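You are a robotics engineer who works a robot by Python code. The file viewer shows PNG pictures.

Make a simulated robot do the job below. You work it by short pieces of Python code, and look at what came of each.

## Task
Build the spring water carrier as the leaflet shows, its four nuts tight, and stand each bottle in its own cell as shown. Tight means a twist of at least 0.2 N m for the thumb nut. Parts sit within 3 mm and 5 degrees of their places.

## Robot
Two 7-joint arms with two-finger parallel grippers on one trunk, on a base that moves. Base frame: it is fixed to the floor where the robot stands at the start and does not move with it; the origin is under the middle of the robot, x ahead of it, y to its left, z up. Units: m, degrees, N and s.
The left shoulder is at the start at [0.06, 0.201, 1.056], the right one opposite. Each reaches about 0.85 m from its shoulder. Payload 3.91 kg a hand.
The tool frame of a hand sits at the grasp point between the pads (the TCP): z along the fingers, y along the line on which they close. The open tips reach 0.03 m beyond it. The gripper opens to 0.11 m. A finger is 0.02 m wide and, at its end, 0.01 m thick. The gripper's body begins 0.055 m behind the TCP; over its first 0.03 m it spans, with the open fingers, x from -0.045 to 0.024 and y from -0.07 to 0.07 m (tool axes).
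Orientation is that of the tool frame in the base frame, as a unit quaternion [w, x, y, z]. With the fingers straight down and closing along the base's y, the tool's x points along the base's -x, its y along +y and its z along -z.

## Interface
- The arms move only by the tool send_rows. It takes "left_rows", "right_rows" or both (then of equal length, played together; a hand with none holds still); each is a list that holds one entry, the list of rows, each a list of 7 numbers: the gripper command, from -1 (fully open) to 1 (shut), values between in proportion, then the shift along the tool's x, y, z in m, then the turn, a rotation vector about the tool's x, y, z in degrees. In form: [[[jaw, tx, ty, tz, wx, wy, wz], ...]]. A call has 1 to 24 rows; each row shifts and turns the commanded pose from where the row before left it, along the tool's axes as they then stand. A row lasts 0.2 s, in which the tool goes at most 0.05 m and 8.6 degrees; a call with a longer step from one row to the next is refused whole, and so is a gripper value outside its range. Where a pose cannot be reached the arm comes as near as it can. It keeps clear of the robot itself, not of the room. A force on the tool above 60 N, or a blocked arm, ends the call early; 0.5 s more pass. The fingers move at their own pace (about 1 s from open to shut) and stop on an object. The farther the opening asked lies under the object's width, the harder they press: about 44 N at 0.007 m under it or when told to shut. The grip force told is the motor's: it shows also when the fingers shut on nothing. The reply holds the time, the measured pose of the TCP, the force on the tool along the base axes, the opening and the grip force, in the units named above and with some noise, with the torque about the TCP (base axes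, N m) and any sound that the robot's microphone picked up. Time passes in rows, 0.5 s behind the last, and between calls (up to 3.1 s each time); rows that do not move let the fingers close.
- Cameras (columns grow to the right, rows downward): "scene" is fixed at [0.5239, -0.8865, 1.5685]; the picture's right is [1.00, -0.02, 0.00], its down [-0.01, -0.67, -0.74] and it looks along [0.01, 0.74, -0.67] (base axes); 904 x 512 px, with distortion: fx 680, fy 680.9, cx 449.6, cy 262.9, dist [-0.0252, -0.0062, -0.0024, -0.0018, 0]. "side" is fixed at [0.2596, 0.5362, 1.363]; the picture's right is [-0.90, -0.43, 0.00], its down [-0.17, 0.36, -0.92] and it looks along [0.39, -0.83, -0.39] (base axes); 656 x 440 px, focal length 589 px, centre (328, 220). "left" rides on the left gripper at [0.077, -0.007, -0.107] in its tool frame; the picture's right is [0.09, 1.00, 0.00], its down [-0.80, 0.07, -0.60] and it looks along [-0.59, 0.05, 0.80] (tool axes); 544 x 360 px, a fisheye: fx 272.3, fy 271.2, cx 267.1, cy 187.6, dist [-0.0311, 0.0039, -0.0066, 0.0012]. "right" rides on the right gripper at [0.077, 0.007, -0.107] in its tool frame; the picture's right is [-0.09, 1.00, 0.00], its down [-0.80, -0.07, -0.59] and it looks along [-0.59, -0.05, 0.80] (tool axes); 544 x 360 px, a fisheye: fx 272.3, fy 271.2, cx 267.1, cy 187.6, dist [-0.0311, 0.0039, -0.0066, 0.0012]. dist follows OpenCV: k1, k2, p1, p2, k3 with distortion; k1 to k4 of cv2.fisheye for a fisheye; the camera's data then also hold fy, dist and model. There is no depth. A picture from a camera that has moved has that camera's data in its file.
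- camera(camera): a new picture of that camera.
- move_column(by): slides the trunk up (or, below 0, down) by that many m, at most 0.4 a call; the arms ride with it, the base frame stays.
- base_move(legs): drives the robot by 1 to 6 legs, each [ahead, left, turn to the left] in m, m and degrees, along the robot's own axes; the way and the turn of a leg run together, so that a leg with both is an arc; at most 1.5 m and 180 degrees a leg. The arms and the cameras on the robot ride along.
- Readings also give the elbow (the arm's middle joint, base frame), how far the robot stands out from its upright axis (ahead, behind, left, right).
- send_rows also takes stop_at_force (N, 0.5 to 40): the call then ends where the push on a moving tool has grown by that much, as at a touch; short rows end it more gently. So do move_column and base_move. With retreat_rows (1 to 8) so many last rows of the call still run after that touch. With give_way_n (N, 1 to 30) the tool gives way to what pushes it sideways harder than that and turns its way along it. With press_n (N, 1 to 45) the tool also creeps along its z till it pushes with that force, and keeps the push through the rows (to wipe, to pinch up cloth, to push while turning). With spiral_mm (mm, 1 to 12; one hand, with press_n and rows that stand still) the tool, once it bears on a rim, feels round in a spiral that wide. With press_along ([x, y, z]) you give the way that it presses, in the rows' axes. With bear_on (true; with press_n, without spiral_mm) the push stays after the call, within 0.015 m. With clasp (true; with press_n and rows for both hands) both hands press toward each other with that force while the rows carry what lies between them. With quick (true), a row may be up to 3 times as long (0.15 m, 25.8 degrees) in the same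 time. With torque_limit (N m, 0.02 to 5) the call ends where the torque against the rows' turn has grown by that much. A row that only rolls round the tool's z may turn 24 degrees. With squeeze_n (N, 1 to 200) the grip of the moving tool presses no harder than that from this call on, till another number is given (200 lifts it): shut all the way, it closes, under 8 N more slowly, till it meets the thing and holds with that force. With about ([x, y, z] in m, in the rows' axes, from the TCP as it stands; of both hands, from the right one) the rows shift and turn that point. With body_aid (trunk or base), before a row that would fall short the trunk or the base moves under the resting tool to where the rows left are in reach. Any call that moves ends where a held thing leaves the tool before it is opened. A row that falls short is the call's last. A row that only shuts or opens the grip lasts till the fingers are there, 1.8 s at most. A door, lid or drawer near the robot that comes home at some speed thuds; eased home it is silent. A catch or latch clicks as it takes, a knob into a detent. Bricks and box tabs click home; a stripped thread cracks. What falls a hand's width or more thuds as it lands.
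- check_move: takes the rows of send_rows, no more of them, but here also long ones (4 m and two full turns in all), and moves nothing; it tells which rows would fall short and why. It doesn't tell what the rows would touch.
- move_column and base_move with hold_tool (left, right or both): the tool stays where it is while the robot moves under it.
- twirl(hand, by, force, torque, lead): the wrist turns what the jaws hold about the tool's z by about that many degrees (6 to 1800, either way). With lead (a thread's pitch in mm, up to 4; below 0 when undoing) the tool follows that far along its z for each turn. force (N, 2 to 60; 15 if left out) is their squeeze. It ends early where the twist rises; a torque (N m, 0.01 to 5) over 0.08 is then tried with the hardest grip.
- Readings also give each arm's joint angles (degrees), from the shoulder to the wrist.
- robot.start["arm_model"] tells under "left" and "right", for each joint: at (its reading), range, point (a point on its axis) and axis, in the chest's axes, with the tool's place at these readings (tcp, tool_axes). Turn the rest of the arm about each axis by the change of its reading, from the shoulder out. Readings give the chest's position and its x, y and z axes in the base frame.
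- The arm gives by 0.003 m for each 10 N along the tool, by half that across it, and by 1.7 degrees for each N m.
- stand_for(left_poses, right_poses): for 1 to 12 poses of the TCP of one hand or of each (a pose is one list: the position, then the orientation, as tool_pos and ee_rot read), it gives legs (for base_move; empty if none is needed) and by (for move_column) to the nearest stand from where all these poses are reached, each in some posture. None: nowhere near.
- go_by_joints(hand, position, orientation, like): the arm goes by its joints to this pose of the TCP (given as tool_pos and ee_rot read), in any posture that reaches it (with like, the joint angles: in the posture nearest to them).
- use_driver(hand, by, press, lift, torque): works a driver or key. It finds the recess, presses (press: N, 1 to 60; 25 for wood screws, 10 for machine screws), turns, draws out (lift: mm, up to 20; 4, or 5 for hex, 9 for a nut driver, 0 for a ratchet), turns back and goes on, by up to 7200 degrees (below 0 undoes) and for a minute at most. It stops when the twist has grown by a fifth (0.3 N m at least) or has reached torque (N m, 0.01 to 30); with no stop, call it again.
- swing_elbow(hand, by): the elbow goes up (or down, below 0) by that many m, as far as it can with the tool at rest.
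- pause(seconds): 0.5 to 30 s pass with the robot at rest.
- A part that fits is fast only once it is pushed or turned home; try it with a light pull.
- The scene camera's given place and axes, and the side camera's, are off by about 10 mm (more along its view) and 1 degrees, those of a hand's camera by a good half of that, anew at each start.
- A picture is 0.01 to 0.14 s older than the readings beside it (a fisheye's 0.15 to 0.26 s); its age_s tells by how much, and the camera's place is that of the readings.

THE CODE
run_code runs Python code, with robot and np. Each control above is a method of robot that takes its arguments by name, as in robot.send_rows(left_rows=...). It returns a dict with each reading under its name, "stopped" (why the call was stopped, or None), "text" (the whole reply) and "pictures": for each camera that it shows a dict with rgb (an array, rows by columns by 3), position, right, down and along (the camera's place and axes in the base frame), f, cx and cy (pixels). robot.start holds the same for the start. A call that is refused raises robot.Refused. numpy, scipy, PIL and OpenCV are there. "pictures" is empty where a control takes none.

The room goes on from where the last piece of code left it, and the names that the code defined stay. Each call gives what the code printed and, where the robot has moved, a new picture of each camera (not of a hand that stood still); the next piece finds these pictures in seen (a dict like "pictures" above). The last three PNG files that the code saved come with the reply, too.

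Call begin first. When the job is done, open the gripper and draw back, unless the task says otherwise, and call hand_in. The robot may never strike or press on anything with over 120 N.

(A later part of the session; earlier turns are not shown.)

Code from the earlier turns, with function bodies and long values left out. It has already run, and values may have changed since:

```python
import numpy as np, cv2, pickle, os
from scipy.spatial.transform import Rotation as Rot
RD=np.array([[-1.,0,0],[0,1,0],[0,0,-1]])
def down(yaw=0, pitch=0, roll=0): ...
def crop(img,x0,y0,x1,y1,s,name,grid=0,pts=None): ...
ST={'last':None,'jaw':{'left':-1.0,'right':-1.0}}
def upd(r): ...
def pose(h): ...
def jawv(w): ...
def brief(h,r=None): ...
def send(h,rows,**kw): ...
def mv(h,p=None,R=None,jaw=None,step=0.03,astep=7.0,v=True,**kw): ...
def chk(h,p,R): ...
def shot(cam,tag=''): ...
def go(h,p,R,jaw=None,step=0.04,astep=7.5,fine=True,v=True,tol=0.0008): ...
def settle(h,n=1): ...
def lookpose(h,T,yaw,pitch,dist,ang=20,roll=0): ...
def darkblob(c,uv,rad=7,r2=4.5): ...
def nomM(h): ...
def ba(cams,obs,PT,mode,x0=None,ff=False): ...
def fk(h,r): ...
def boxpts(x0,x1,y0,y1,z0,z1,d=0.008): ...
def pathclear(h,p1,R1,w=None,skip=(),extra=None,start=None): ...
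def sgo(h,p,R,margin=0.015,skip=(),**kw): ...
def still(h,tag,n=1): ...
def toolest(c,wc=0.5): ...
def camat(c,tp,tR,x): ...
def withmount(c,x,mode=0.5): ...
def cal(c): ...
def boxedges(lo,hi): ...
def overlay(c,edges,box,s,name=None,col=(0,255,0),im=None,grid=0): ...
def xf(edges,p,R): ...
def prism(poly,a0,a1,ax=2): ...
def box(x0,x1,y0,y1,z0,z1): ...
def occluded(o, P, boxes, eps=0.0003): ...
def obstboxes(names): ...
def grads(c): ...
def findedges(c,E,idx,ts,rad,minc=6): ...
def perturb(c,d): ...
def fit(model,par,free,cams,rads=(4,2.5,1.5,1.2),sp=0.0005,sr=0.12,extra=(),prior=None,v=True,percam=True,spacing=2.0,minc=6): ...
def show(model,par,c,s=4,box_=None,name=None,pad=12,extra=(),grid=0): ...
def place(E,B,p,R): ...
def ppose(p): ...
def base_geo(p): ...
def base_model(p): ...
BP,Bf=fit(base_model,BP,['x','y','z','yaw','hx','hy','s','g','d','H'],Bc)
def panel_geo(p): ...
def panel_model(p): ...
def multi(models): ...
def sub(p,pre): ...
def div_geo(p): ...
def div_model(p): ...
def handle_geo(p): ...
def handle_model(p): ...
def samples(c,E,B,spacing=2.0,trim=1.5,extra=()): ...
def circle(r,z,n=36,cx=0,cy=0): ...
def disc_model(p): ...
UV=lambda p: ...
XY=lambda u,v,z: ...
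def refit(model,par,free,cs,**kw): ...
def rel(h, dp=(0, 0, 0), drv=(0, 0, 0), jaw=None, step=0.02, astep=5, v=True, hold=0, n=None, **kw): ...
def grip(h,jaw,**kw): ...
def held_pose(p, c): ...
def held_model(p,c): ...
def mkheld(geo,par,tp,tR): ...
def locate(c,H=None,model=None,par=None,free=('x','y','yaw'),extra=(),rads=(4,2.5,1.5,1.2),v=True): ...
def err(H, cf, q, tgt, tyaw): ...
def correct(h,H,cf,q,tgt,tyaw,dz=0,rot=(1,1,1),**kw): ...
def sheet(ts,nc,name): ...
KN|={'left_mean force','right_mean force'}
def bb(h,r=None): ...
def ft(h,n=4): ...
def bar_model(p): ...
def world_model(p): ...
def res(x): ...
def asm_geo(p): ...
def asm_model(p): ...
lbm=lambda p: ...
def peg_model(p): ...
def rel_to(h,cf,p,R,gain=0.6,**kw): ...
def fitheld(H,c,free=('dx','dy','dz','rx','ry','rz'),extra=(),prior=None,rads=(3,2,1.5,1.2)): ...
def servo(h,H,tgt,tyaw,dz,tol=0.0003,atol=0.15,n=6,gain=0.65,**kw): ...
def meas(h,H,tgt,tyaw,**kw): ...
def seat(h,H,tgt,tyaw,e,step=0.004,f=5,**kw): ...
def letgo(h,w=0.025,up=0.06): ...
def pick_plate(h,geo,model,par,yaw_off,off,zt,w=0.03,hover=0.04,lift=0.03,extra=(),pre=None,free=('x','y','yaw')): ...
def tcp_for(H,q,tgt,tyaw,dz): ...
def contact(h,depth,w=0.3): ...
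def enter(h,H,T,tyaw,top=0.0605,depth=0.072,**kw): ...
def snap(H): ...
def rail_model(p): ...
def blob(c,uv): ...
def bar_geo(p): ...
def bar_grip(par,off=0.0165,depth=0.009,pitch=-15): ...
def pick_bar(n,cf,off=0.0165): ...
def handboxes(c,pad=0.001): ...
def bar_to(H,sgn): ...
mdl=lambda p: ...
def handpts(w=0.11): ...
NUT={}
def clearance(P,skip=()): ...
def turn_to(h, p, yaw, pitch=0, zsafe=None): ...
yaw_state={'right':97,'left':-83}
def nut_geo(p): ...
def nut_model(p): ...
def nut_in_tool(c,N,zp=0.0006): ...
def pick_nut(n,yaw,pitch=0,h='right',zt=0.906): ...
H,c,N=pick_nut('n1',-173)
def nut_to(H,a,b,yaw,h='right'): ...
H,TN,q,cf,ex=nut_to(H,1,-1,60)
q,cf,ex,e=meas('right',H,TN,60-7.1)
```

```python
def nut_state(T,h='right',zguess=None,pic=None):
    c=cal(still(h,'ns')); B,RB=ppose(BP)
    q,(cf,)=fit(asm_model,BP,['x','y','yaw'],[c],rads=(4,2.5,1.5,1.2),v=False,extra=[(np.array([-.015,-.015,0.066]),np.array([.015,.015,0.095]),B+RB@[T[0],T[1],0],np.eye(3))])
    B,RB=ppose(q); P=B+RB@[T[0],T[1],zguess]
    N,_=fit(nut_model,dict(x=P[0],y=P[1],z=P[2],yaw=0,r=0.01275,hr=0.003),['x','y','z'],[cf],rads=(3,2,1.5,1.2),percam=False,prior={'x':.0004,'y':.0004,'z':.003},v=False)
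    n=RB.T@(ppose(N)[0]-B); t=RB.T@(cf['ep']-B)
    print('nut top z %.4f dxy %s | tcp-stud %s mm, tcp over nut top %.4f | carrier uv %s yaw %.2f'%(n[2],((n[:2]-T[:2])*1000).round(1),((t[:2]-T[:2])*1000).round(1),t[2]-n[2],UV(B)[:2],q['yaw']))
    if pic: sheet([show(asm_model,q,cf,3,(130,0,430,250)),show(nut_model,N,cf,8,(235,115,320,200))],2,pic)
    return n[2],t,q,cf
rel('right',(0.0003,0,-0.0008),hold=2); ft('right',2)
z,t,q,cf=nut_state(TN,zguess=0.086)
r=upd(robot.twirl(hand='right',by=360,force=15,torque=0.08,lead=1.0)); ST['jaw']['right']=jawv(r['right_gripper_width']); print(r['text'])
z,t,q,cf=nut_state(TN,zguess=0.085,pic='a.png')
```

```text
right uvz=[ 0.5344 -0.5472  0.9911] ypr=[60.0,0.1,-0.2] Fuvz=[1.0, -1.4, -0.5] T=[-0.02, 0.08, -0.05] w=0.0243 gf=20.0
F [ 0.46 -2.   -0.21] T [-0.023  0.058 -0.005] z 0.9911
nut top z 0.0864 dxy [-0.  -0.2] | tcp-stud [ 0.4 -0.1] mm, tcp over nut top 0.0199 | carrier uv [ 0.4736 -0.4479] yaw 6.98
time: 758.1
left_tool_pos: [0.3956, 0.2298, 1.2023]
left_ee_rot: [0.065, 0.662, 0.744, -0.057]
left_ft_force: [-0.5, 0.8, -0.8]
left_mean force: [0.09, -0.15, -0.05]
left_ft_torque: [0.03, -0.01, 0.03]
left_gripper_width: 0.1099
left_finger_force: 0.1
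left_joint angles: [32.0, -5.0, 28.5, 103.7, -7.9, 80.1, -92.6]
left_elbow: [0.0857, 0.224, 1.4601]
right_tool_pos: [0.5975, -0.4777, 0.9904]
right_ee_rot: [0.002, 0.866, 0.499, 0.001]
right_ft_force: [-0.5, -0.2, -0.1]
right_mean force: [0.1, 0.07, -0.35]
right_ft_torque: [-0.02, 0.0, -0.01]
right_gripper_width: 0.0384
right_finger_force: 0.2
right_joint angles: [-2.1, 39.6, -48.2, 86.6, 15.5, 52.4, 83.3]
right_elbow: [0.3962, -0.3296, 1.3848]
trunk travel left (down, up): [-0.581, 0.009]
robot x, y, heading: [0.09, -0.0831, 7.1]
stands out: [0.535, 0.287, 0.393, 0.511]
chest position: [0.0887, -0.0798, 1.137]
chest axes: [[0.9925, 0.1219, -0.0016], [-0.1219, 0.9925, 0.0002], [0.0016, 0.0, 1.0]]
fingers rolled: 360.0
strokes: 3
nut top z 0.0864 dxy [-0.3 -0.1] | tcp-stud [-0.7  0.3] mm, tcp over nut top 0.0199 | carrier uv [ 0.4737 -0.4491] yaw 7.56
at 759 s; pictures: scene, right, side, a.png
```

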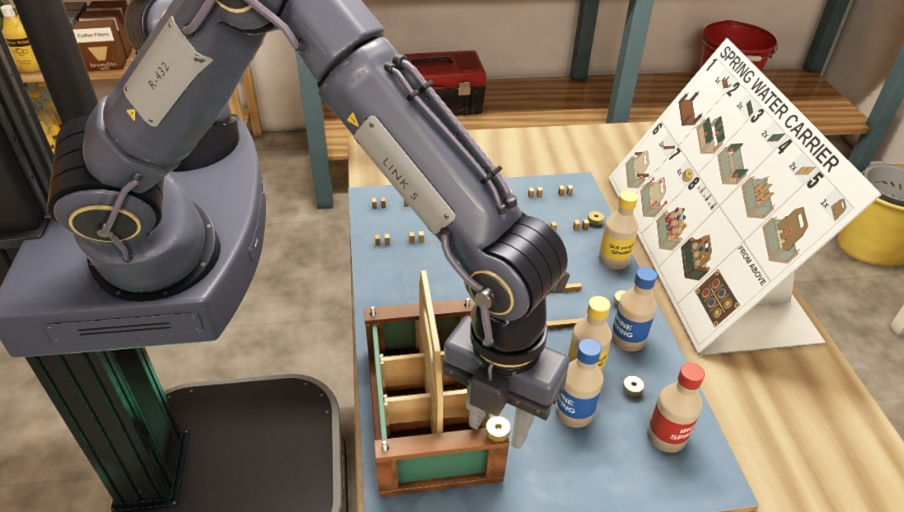

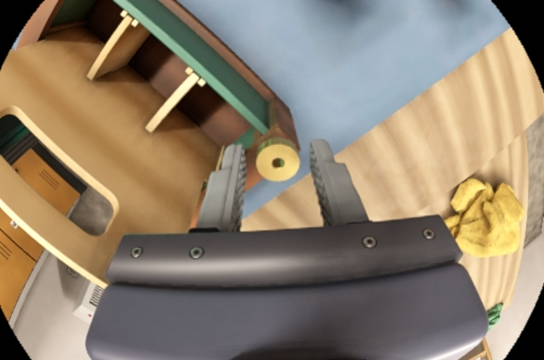

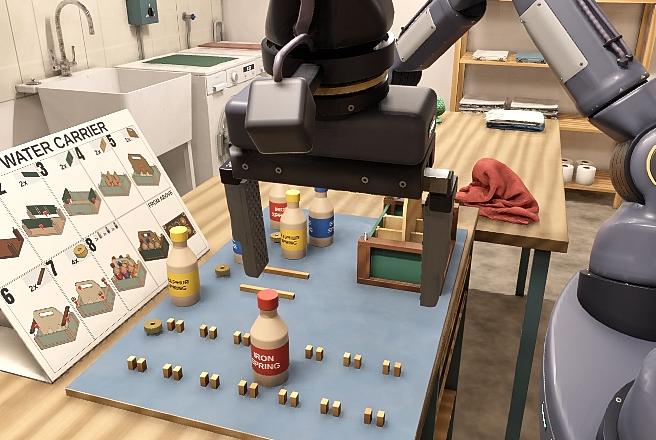

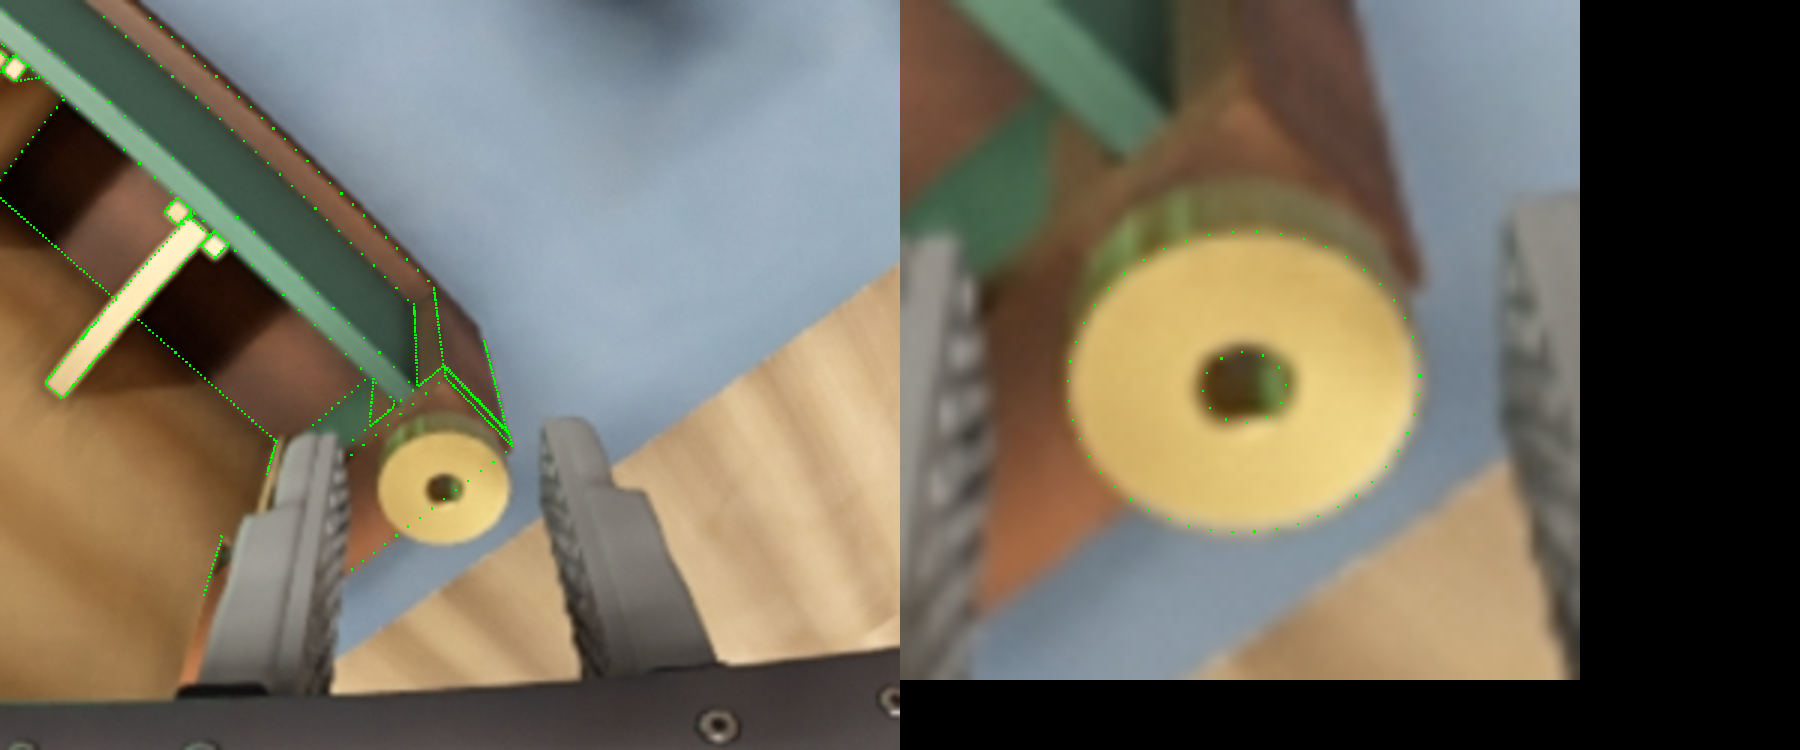

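```python
def tw(by,torque=0.08,force=15,lead=1.0,h='right'):
    r=upd(robot.twirl(hand=h,by=by,force=force,torque=torque,lead=lead)); ST['jaw'][h]=jawv(r[h+'_gripper_width']); print(bb(h),r[h+'_joint angles'],'t',r['time'])
    y=Rot.from_matrix(pose(h)[1]@RD.T).as_euler('ZYX',degrees=True)[0]; yaw_state[h]=y
    return r
BP.update({k:q[k] for k in('x','y','yaw')})
s0=shot('scene')
r=tw(720)
z,t,q,cf=nut_state(TN,zguess=0.084)
s1=shot('scene')
sheet([crop(s0,470,400,530,460,12,None),crop(s1,470,400,530,460,12,None)],2,'a.png')
```

```text
right uvz=[ 0.5357 -0.5466  0.9888] ypr=[-120.4,-0.6,0.1] Fuvz=[-0.1, 0.3, -0.3] T=[0.02, 0.02, 0.02] w=0.0376 gf=0.1 |fingers rolled:720.0 |strokes:6 [0.8, 38.3, -43.8, 86.3, 12.3, 52.2, 85.8] t 808.1
nut top z 0.0845 dxy [-0.4 -0. ] | tcp-stud [-0.6  0.4] mm, tcp over nut top 0.0202 | carrier uv [ 0.4747 -0.4491] yaw 7.57
at 809 s; pictures: scene, side, a.png
```

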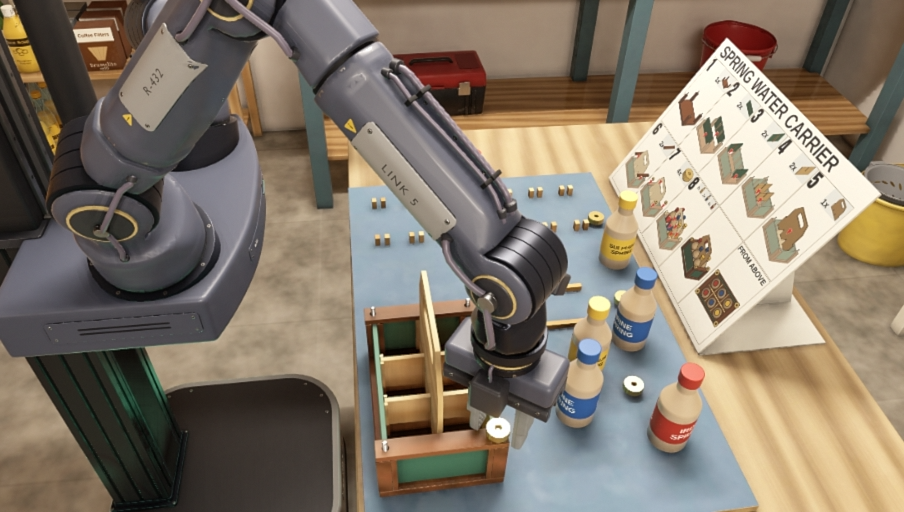

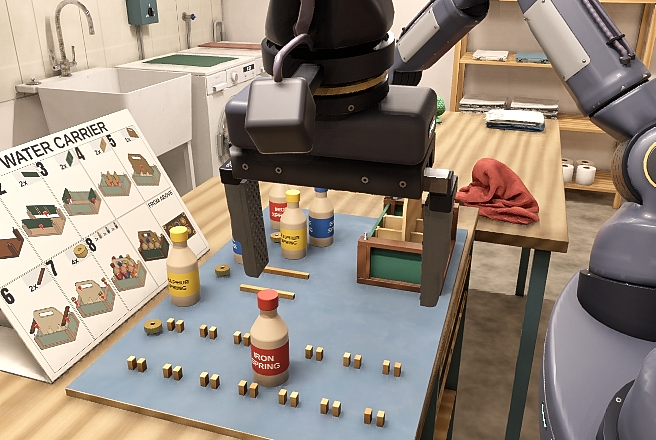

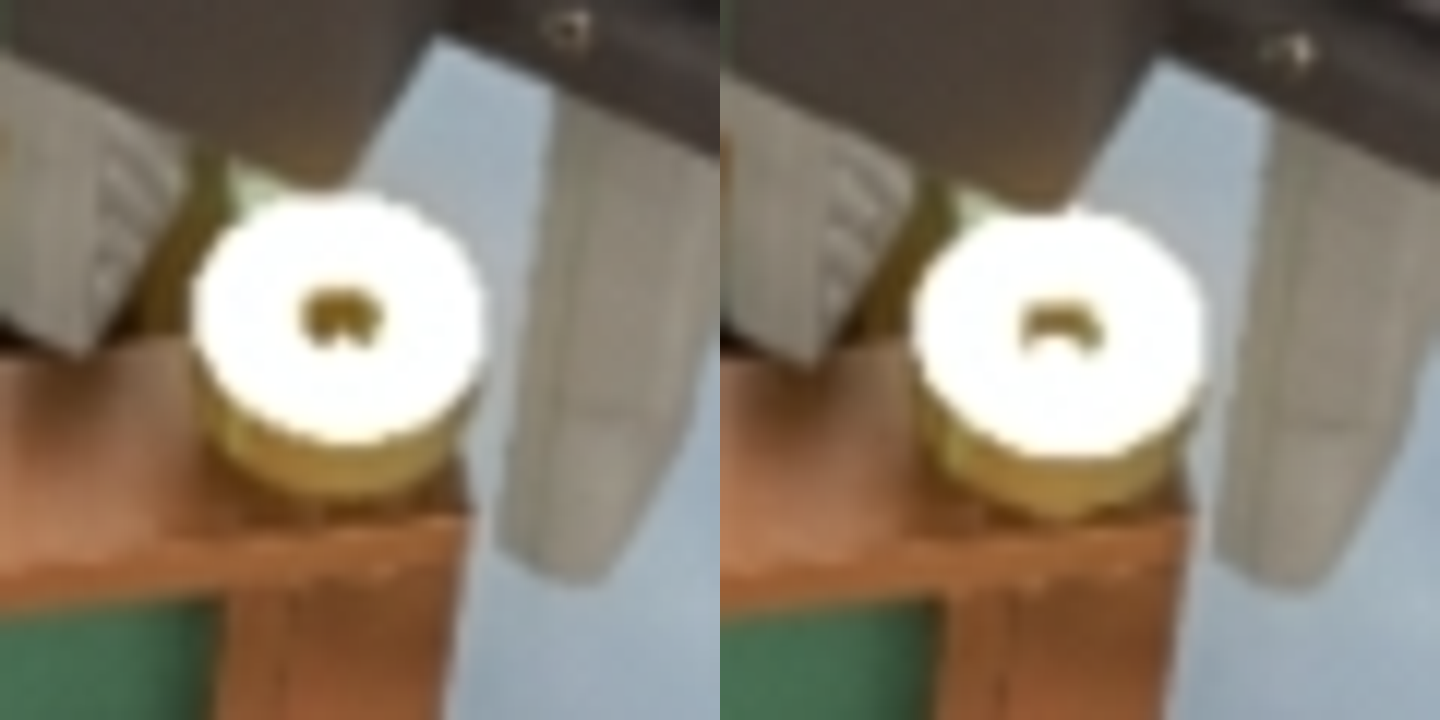

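```python
r=tw(1440); print(r['text'].split('\n')[-5:])
z,t,q,cf=nut_state(TN,zguess=0.082,pic='a.png')
```

```text
right uvz=[ 0.5357 -0.547   0.9883] ypr=[-39.8,-0.0,0.5] Fuvz=[-0.3, 0.0, -0.3] T=[0.01, 0.04, -0.03] w=0.0376 gf=0.2 STOP:the twist at the wrist rose to the torque asked for |fingers rolled:319.0 |strokes:5 [13.4, 33.7, -23.5, 86.0, -4.7, 51.7, 17.2] t 844.5
['chest position: [0.0887, -0.08, 1.137]', 'chest axes: [[0.9925, 0.1218, -0.0015], [-0.1218, 0.9925, 0.0003], [0.0015, -0.0001, 1.0]]', 'fingers rolled: 319.0', 'strokes: 5', 'stopped: the twist at the wrist rose to the torque asked for']
nut top z 0.0816 dxy [-0.2 -0.2] | tcp-stud [-0.6 -0.6] mm, tcp over nut top 0.0214 | carrier uv [ 0.4746 -0.4484] yaw 7.51
at 845 s; pictures: scene, right, side, a.png
```

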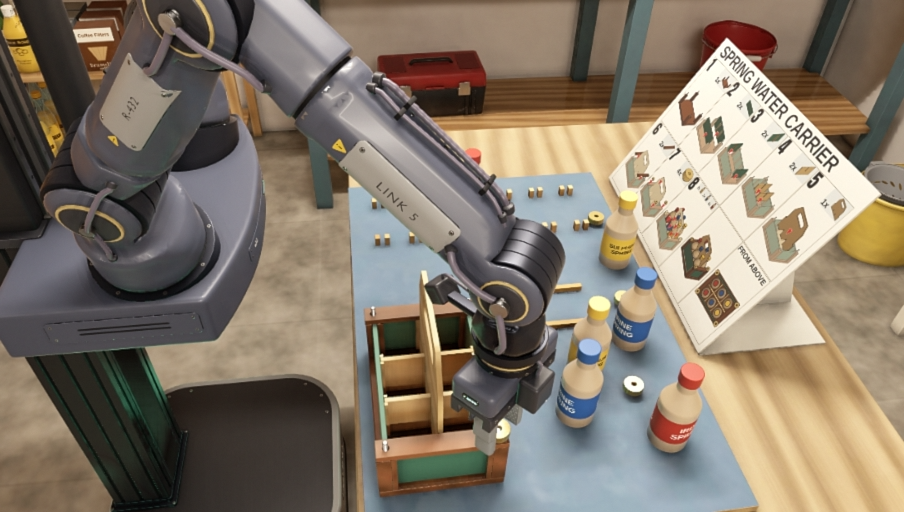

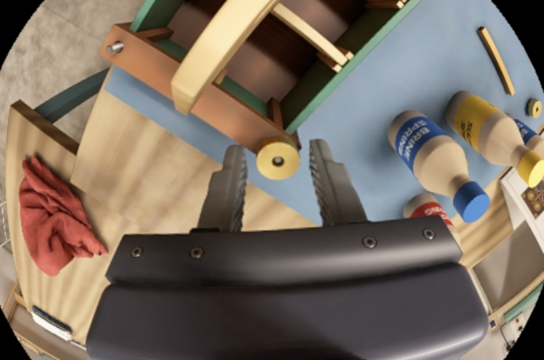

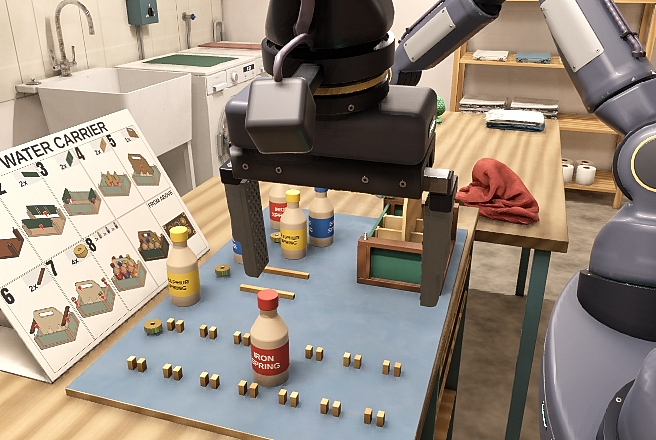

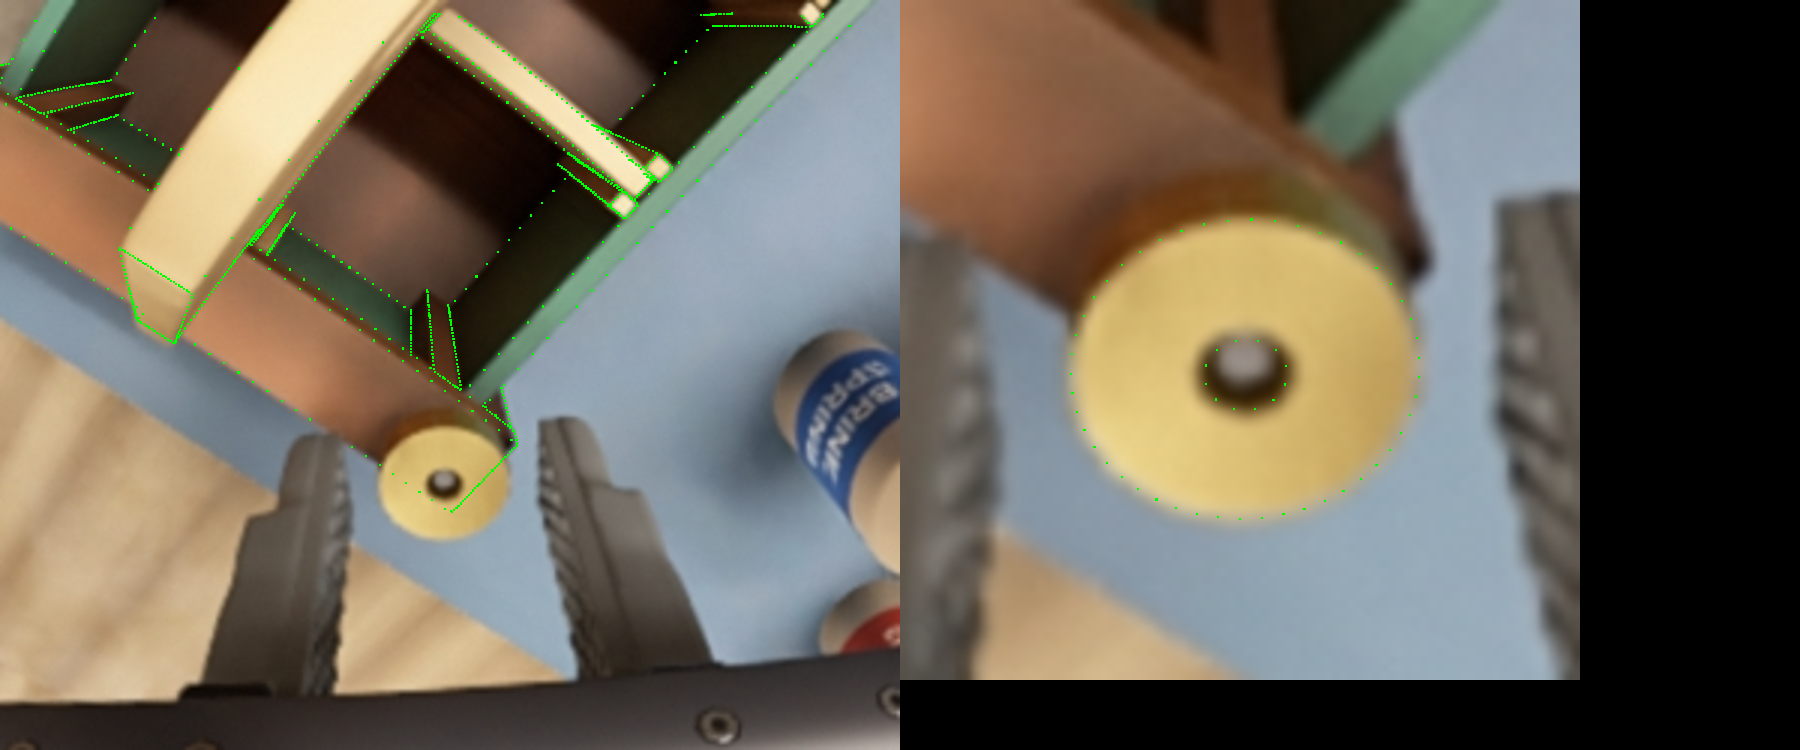

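```python
def tq(h='right',n=4):
    Ts=[];Fs=[]
    for i in range(n):
        r=upd(robot.pause(seconds=0.5)); Ts.append(r[h+'_ft_torque'][2]); Fs.append(r[h+'_mean force'])
        snd=[f'{k}:{r[k]}' for k in r if k not in KN and not k.endswith("tool's z of")]
        if snd: print(snd)
    return np.mean(Ts),UV(np.mean(Fs,0)),Rot.from_matrix(pose(h)[1]@RD.T).as_euler('ZYX',degrees=True)[0]
rel('right',(0.0004,0.0004,-0.001),hold=1,v=False)
T0,F,y=tq(); print('zero',T0)
grip('right',1.0,squeeze_n=200)
print(tq())
for i in range(10):
    r=send('right',[[1.0,0,0,0,0,0,2.0]]*2); T,F,y=tq(n=3); print('T %.3f'%(T-T0),F.round(1),'yaw %.1f'%y,r['stopped'])
    if T-T0>0.28: break
z,t,q,cf=nut_state(TN,zguess=0.082)
```

```text
zero -0.01
right uvz=[ 0.5352 -0.5462  0.986 ] ypr=[-39.7,-0.3,0.4] Fuvz=[0.0, -0.3, -0.3] T=[0.02, -0.02, 0.01] w=0.0231 gf=43.8
(np.float64(-0.01), array([-0.3506, -0.4758,  0.11  ]), np.float64(-39.73047368365423))
T 0.040 [-0.5 -2.4 -0. ] yaw -43.5 None
T 0.053 [-0.9 -2.4  0.2] yaw -47.4 None
T 0.017 [-0.4 -0.   2.3] yaw -51.3 None
T 0.057 [-0.3 -2.1  2.5] yaw -55.4 None
T 0.057 [0.1 0.2 2.4] yaw -59.6 None
T 0.053 [-0.2  0.2  2.3] yaw -63.2 None
T 0.033 [-0.1  0.1  2.4] yaw -67.7 None
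T 0.083 [-3.2 -0.   2.9] yaw -71.4 None
T 0.053 [-0.   0.4  2.4] yaw -75.5 None
T 0.067 [-0.1  0.4 -0.1] yaw -79.1 None
nut top z 0.0827 dxy [-0.4  0. ] | tcp-stud [-1.2 -0.1] mm, tcp over nut top 0.0198 | carrier uv [ 0.4752 -0.4482] yaw 7.60
at 873 s; pictures: scene, right, side
```

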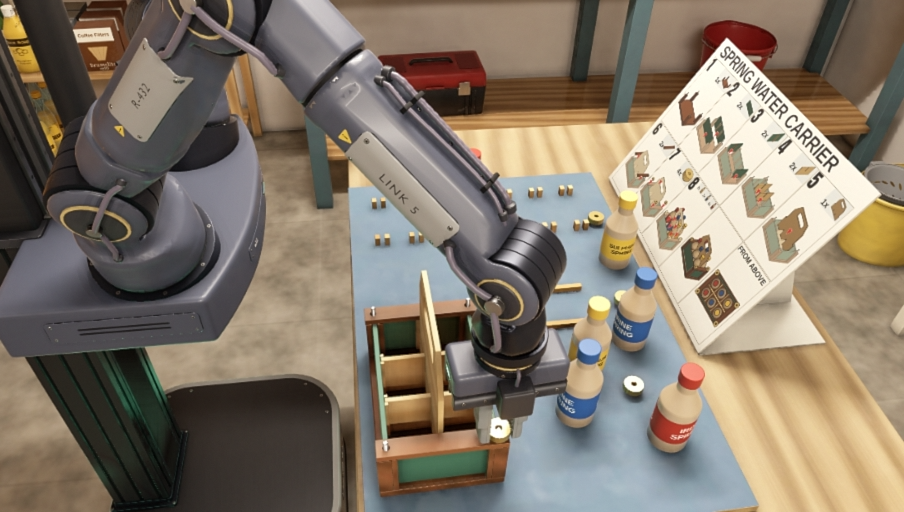

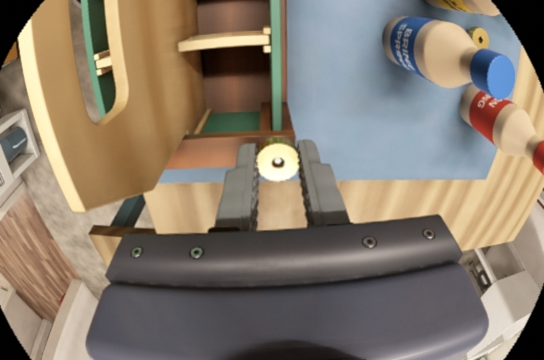

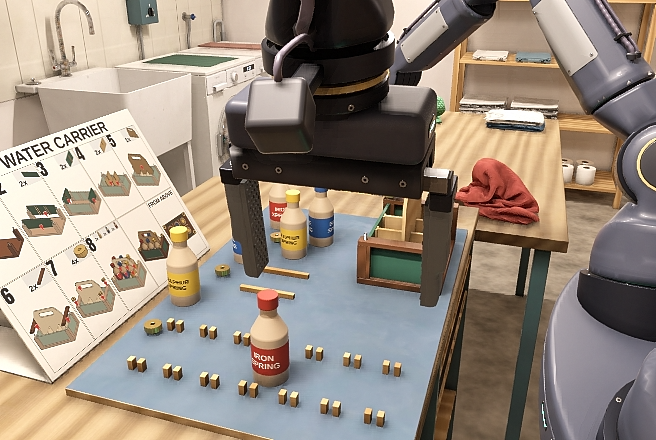

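```python
import inspect
names=['down','pose','go','sgo','chk','rel','rel_to','send','grip','jawv','letgo','turn_to','bb','ft','tq','still','cal','shot','tw','nut_state','pick_nut','nut_to','clearance','pathclear','handpts','locate','fit','servo','upd','crop','sheet','show']
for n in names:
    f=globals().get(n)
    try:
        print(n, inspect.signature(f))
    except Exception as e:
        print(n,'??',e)
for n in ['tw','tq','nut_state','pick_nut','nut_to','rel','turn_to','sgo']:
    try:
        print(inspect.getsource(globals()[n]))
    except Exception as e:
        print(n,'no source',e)
print(ST['last'].keys())
print(ST['last']['text'])
```

```text
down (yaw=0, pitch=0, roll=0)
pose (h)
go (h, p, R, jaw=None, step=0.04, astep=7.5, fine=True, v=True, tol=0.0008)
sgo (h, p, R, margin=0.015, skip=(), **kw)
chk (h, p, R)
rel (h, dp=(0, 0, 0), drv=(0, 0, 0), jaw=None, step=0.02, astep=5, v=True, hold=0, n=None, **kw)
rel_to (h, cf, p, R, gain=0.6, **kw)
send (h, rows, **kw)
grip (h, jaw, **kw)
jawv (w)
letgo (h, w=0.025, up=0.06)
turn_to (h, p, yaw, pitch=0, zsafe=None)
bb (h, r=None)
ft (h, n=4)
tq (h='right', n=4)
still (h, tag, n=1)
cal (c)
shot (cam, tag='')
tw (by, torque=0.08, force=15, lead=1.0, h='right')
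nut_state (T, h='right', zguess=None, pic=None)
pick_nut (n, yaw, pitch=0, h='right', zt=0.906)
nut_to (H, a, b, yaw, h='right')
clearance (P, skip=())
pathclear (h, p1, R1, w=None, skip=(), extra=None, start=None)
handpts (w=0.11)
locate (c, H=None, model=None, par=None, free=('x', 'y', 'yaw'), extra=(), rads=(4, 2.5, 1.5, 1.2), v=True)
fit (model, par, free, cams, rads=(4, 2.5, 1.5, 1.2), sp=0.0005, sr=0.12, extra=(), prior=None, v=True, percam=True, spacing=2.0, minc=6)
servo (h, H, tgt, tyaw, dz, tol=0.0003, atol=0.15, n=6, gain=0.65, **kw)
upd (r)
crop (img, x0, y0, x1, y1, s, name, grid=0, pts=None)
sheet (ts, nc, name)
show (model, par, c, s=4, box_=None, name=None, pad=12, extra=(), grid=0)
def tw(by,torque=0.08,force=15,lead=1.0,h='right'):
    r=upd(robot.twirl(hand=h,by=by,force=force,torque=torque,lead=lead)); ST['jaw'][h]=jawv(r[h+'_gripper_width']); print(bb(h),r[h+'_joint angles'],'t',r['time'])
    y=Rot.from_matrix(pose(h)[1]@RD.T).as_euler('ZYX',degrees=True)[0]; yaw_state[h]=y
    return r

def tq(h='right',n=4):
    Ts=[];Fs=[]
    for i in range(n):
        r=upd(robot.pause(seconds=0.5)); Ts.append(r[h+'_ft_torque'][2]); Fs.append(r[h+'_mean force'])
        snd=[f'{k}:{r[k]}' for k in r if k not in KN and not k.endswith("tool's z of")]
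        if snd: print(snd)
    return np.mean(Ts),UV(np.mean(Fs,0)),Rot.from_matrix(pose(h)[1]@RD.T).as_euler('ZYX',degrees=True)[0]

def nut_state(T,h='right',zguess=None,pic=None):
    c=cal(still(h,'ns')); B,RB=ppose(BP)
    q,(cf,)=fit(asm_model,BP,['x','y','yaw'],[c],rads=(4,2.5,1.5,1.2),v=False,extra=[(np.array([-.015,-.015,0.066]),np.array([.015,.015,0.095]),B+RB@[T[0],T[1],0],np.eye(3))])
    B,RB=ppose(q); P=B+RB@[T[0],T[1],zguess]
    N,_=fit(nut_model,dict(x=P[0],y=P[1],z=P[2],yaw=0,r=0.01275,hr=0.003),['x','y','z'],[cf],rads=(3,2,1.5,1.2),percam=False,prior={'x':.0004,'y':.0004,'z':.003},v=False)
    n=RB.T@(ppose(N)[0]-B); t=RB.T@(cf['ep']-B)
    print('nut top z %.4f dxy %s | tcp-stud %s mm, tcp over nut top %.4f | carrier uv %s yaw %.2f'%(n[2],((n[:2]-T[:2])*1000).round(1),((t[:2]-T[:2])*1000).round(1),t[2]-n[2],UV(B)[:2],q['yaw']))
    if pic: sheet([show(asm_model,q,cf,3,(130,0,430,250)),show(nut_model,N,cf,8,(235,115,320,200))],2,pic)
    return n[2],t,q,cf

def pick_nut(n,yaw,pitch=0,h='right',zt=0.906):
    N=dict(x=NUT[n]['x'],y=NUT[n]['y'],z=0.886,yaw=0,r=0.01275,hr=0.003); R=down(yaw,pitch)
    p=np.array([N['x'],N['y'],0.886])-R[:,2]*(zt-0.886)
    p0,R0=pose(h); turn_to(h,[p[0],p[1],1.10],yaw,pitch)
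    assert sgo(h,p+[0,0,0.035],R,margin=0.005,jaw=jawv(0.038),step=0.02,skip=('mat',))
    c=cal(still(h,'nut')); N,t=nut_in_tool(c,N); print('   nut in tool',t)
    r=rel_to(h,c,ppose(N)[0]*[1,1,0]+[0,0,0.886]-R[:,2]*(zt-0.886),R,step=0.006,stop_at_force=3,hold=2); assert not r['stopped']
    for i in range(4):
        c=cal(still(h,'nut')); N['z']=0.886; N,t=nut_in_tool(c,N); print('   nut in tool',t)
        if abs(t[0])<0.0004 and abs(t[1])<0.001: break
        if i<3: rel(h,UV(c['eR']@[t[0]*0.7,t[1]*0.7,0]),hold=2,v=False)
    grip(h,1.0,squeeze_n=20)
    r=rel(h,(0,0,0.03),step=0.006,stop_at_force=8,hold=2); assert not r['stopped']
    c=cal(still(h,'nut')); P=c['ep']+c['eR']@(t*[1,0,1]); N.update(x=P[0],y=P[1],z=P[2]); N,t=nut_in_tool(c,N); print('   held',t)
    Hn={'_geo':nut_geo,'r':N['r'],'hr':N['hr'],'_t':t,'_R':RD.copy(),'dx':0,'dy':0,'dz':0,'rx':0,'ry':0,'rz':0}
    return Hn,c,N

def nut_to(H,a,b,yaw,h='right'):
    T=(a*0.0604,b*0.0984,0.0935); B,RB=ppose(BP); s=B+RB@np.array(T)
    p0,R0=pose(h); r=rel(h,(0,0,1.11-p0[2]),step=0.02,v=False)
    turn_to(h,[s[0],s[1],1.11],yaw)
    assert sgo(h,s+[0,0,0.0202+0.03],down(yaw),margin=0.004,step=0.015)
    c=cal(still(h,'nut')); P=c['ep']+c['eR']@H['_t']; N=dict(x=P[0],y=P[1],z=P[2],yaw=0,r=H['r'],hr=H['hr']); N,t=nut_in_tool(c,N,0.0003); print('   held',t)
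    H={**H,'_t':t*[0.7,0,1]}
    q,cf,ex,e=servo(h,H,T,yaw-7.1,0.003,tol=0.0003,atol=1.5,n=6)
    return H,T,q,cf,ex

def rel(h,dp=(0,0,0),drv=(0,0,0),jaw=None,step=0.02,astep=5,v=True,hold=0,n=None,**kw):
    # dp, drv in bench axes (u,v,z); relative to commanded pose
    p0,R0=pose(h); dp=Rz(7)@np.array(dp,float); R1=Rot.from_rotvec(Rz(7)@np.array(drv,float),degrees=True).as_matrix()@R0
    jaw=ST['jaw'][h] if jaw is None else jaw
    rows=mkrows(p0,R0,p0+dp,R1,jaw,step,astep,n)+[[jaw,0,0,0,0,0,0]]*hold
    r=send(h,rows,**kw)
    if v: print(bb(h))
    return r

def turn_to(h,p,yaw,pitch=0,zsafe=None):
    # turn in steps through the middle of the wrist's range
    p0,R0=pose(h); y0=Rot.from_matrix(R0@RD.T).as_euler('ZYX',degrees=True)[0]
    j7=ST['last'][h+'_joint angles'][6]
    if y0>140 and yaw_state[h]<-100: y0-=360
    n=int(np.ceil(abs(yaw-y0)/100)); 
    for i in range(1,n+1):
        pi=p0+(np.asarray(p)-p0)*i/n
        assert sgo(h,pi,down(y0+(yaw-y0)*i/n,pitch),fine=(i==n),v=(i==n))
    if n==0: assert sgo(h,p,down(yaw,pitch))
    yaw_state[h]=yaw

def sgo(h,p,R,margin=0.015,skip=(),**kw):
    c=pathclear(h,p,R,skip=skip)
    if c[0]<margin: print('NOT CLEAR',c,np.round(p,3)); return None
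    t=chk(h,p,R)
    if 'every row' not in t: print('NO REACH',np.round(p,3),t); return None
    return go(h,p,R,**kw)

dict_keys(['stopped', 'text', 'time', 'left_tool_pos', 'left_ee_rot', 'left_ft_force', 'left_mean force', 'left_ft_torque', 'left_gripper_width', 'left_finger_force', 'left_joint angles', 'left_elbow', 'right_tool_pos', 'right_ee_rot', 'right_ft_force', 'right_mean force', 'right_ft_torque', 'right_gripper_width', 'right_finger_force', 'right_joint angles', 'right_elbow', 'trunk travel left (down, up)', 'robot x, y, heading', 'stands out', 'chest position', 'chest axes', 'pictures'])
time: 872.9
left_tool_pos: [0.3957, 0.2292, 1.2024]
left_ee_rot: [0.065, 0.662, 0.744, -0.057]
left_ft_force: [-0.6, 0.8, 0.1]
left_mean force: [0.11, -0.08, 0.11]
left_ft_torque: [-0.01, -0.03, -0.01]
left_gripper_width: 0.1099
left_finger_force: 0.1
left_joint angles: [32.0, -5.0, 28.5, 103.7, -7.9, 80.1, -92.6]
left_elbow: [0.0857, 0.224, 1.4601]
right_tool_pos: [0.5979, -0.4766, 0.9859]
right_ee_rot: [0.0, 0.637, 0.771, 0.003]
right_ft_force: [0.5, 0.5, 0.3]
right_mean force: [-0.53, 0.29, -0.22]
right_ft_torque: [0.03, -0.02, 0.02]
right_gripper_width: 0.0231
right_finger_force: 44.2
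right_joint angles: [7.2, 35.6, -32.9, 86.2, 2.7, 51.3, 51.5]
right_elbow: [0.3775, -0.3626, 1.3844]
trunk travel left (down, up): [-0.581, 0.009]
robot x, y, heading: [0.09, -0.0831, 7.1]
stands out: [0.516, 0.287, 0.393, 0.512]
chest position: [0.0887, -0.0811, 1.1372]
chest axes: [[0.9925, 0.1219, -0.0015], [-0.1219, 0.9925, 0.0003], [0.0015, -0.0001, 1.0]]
at 873 s; pictures: none, as the robot has not moved
```

```python
print(robot.start['arm_model']['right'] if False else [ (j['range']) for j in robot.start['arm_model']['right']['joints']] if 'joints' in robot.start['arm_model']['right'] else robot.start['arm_model']['right'])
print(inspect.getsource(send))
print(tq())
def roll(deg,lim=0.3,st=4,h='right'):
    n=int(np.ceil(abs(deg)/st)); d=deg/n
    r=send(h,[[1,0,0,0.001*d/360,0,0,d]]*n,torque_limit=lim)
    t=tq(h,3); print('roll',deg,'stopped',r['stopped'],'Tz %.3f'%t[0],t[1].round(1),'yaw %.1f'%t[2],'j7',ST['last'][h+'_joint angles'][6])
    return r,t
for i in range(3):
    r,t=roll(24,0.25)
    if r['stopped'] or t[0]>0.15: break
```

```text
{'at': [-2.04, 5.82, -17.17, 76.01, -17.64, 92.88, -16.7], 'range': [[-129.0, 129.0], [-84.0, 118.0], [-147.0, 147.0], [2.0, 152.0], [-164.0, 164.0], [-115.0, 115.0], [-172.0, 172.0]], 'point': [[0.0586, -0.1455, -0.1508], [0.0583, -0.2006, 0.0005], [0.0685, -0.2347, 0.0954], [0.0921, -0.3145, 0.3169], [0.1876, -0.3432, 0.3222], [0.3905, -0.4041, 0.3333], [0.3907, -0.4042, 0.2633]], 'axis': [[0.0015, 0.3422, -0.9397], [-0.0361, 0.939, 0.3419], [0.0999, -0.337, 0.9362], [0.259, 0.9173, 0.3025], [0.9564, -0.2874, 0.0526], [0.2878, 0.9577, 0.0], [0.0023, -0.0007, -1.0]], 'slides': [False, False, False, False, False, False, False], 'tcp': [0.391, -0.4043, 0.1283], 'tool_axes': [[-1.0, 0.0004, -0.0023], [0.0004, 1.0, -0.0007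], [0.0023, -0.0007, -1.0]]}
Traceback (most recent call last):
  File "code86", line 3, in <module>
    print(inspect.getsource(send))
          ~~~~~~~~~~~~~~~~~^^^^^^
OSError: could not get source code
at 873 s; pictures: none, as the robot has not moved
```

```python
print(tq())
def roll(deg,lim=0.3,st=4,h='right'):
    n=int(np.ceil(abs(deg)/st)); d=deg/n
    r=send(h,[[1,0,0,0.001*d/360,0,0,d]]*n,torque_limit=lim)
    t=tq(h,3); print('roll',deg,'stopped',r['stopped'],'Tz %.3f'%t[0],t[1].round(1),'yaw %.1f'%t[2],'j7',ST['last'][h+'_joint angles'][6])
    return r,t
for i in range(3):
    r,t=roll(24,0.25)
    if r['stopped'] or t[0]>0.15: break
```

```text
(np.float64(0.0375), array([-0.2093,  0.5723,  0.055 ]), np.float64(-79.12651106950776))
roll 24 stopped None Tz 0.090 [-0.1 -0.1  2.4] yaw -103.6 j7 72.1
roll 24 stopped None Tz 0.050 [-0.3 -2.4  2.2] yaw -127.4 j7 92.4
roll 24 stopped stopped in row 6 (right hand): the torque grew by the amount asked; the commanded pose is now the measured one Tz -0.063 [-0.4  0.3  0.2] yaw -150.5 j7 111.8
at 887 s; pictures: scene, right, side
```

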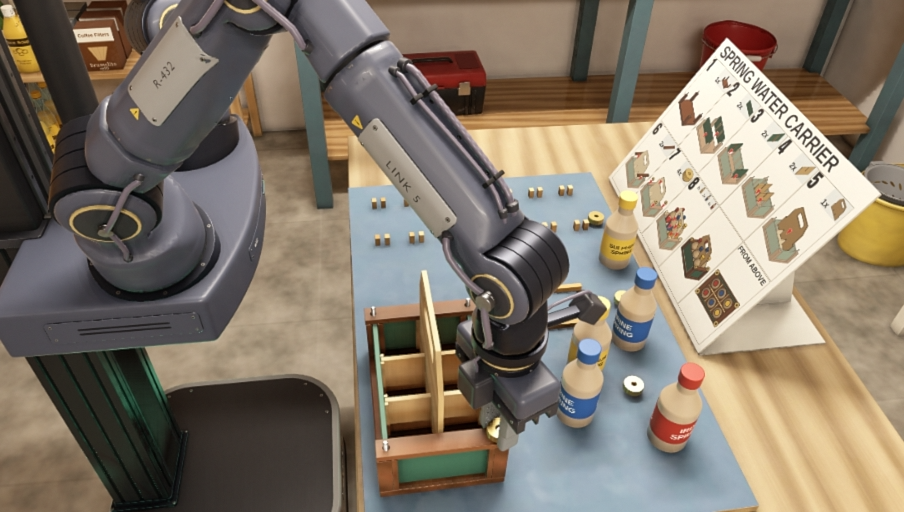

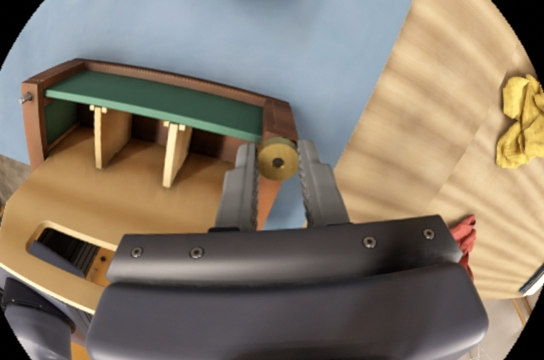

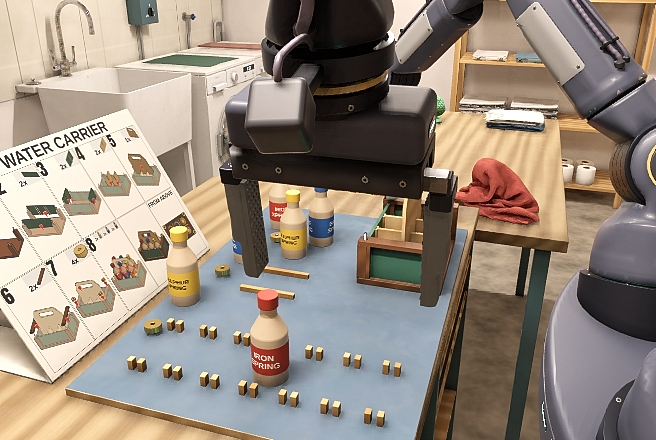

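```python
z,t,q,cf=nut_state(TN,zguess=0.082)
for i in range(8):
    r=send('right',[[1,0,0,0,0,0,0.5]]*2+[[1,0,0,0,0,0,0]]*2)
    t=tq('right',2); print(i,'Tz %.3f'%t[0],t[1].round(1),'yaw %.2f'%t[2])
    if t[0]>0.3: break
z,t,q,cf=nut_state(TN,zguess=0.082)
```

```text
nut top z 0.0836 dxy [-0.2 -0.2] | tcp-stud [-1.  -0.3] mm, tcp over nut top 0.0191 | carrier uv [ 0.4744 -0.4474] yaw 7.74
0 Tz 0.100 [-0.2  0.4 -0.4] yaw -150.82
1 Tz 0.115 [-0.4  0.5 -0.1] yaw -151.76
2 Tz 0.080 [-0.7  0.3 -0.2] yaw -152.93
3 Tz 0.100 [-0.2  0.4  0.1] yaw -153.76
4 Tz 0.085 [-0.1  0.4 -0. ] yaw -154.71
5 Tz 0.095 [-0.   0.5  0. ] yaw -155.87
6 Tz 0.095 [-0.3  0.6 -0.1] yaw -156.82
7 Tz 0.115 [ 0.1  0.5 -0.1] yaw -157.74
nut top z 0.0834 dxy [-0.2 -0.2] | tcp-stud [-0.9 -0.3] mm, tcp over nut top 0.0192 | carrier uv [ 0.4743 -0.4479] yaw 7.68
at 904 s; pictures: scene, right, side
```

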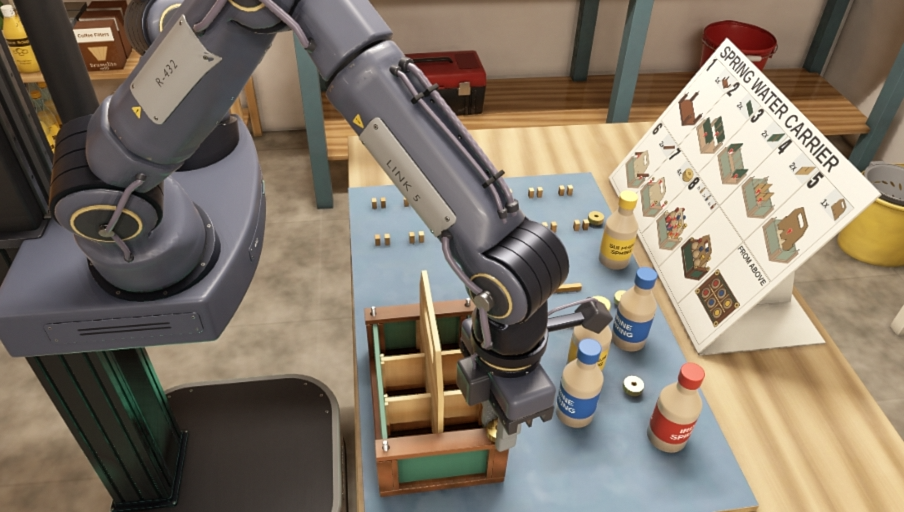

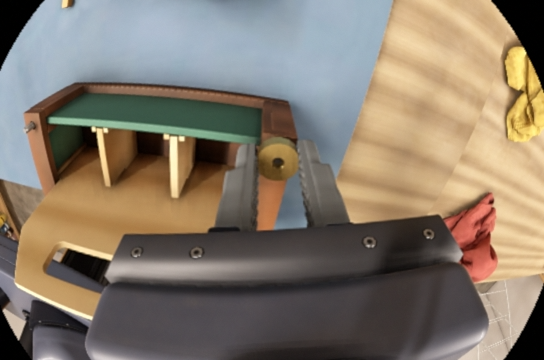

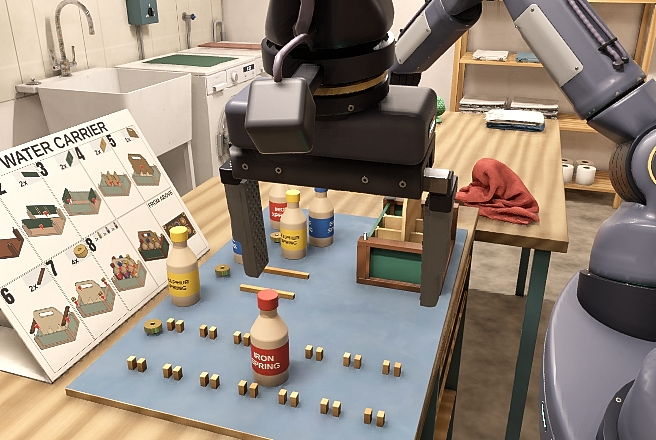

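```python
for i in range(8):
    r=send('right',[[1,0,0,0,0,0,1.25]]*4)
    a=r['right_ft_torque'][2]
    t=tq('right',2); print(i,'T0 %.2f Tz %.3f'%(a,t[0]),t[1].round(1),'yaw %.2f'%t[2],'j7',ST['last']['right_joint angles'][6],ST['last']['right_gripper_width'])
    if t[0]>0.3: break
z,t,q,cf=nut_state(TN,zguess=0.082,pic='ns.png')
```

```text
0 T0 0.34 Tz 0.100 [-0.2  0.3  0.2] yaw -163.09 j7 122.4 0.0231
1 T0 0.31 Tz 0.135 [-0.5  0.2  0.1] yaw -168.07 j7 126.7 0.0231
2 T0 0.34 Tz 0.180 [0.2 0.4 0.1] yaw -173.00 j7 130.8 0.0231
3 T0 0.32 Tz 0.125 [-0.5  0.1 -0.3] yaw -177.82 j7 134.9 0.0231
4 T0 0.41 Tz 0.140 [-0.3  0.2  0.1] yaw 177.14 j7 139.0 0.0231
5 T0 0.50 Tz 0.155 [-0.1  0.5 -0.2] yaw 172.09 j7 143.2 0.0231
6 T0 0.38 Tz 0.140 [-0.1  0.2 -0. ] yaw 167.14 j7 147.4 0.0231
7 T0 0.47 Tz 0.170 [-0.5  0.4  0.1] yaw 162.28 j7 151.5 0.0231
nut top z 0.0828 dxy [-0.3 -0.2] | tcp-stud [-0.4 -0.1] mm, tcp over nut top 0.0195 | carrier uv [ 0.4744 -0.4481] yaw 7.40
at 921 s; pictures: scene, right, side, ns.png
```

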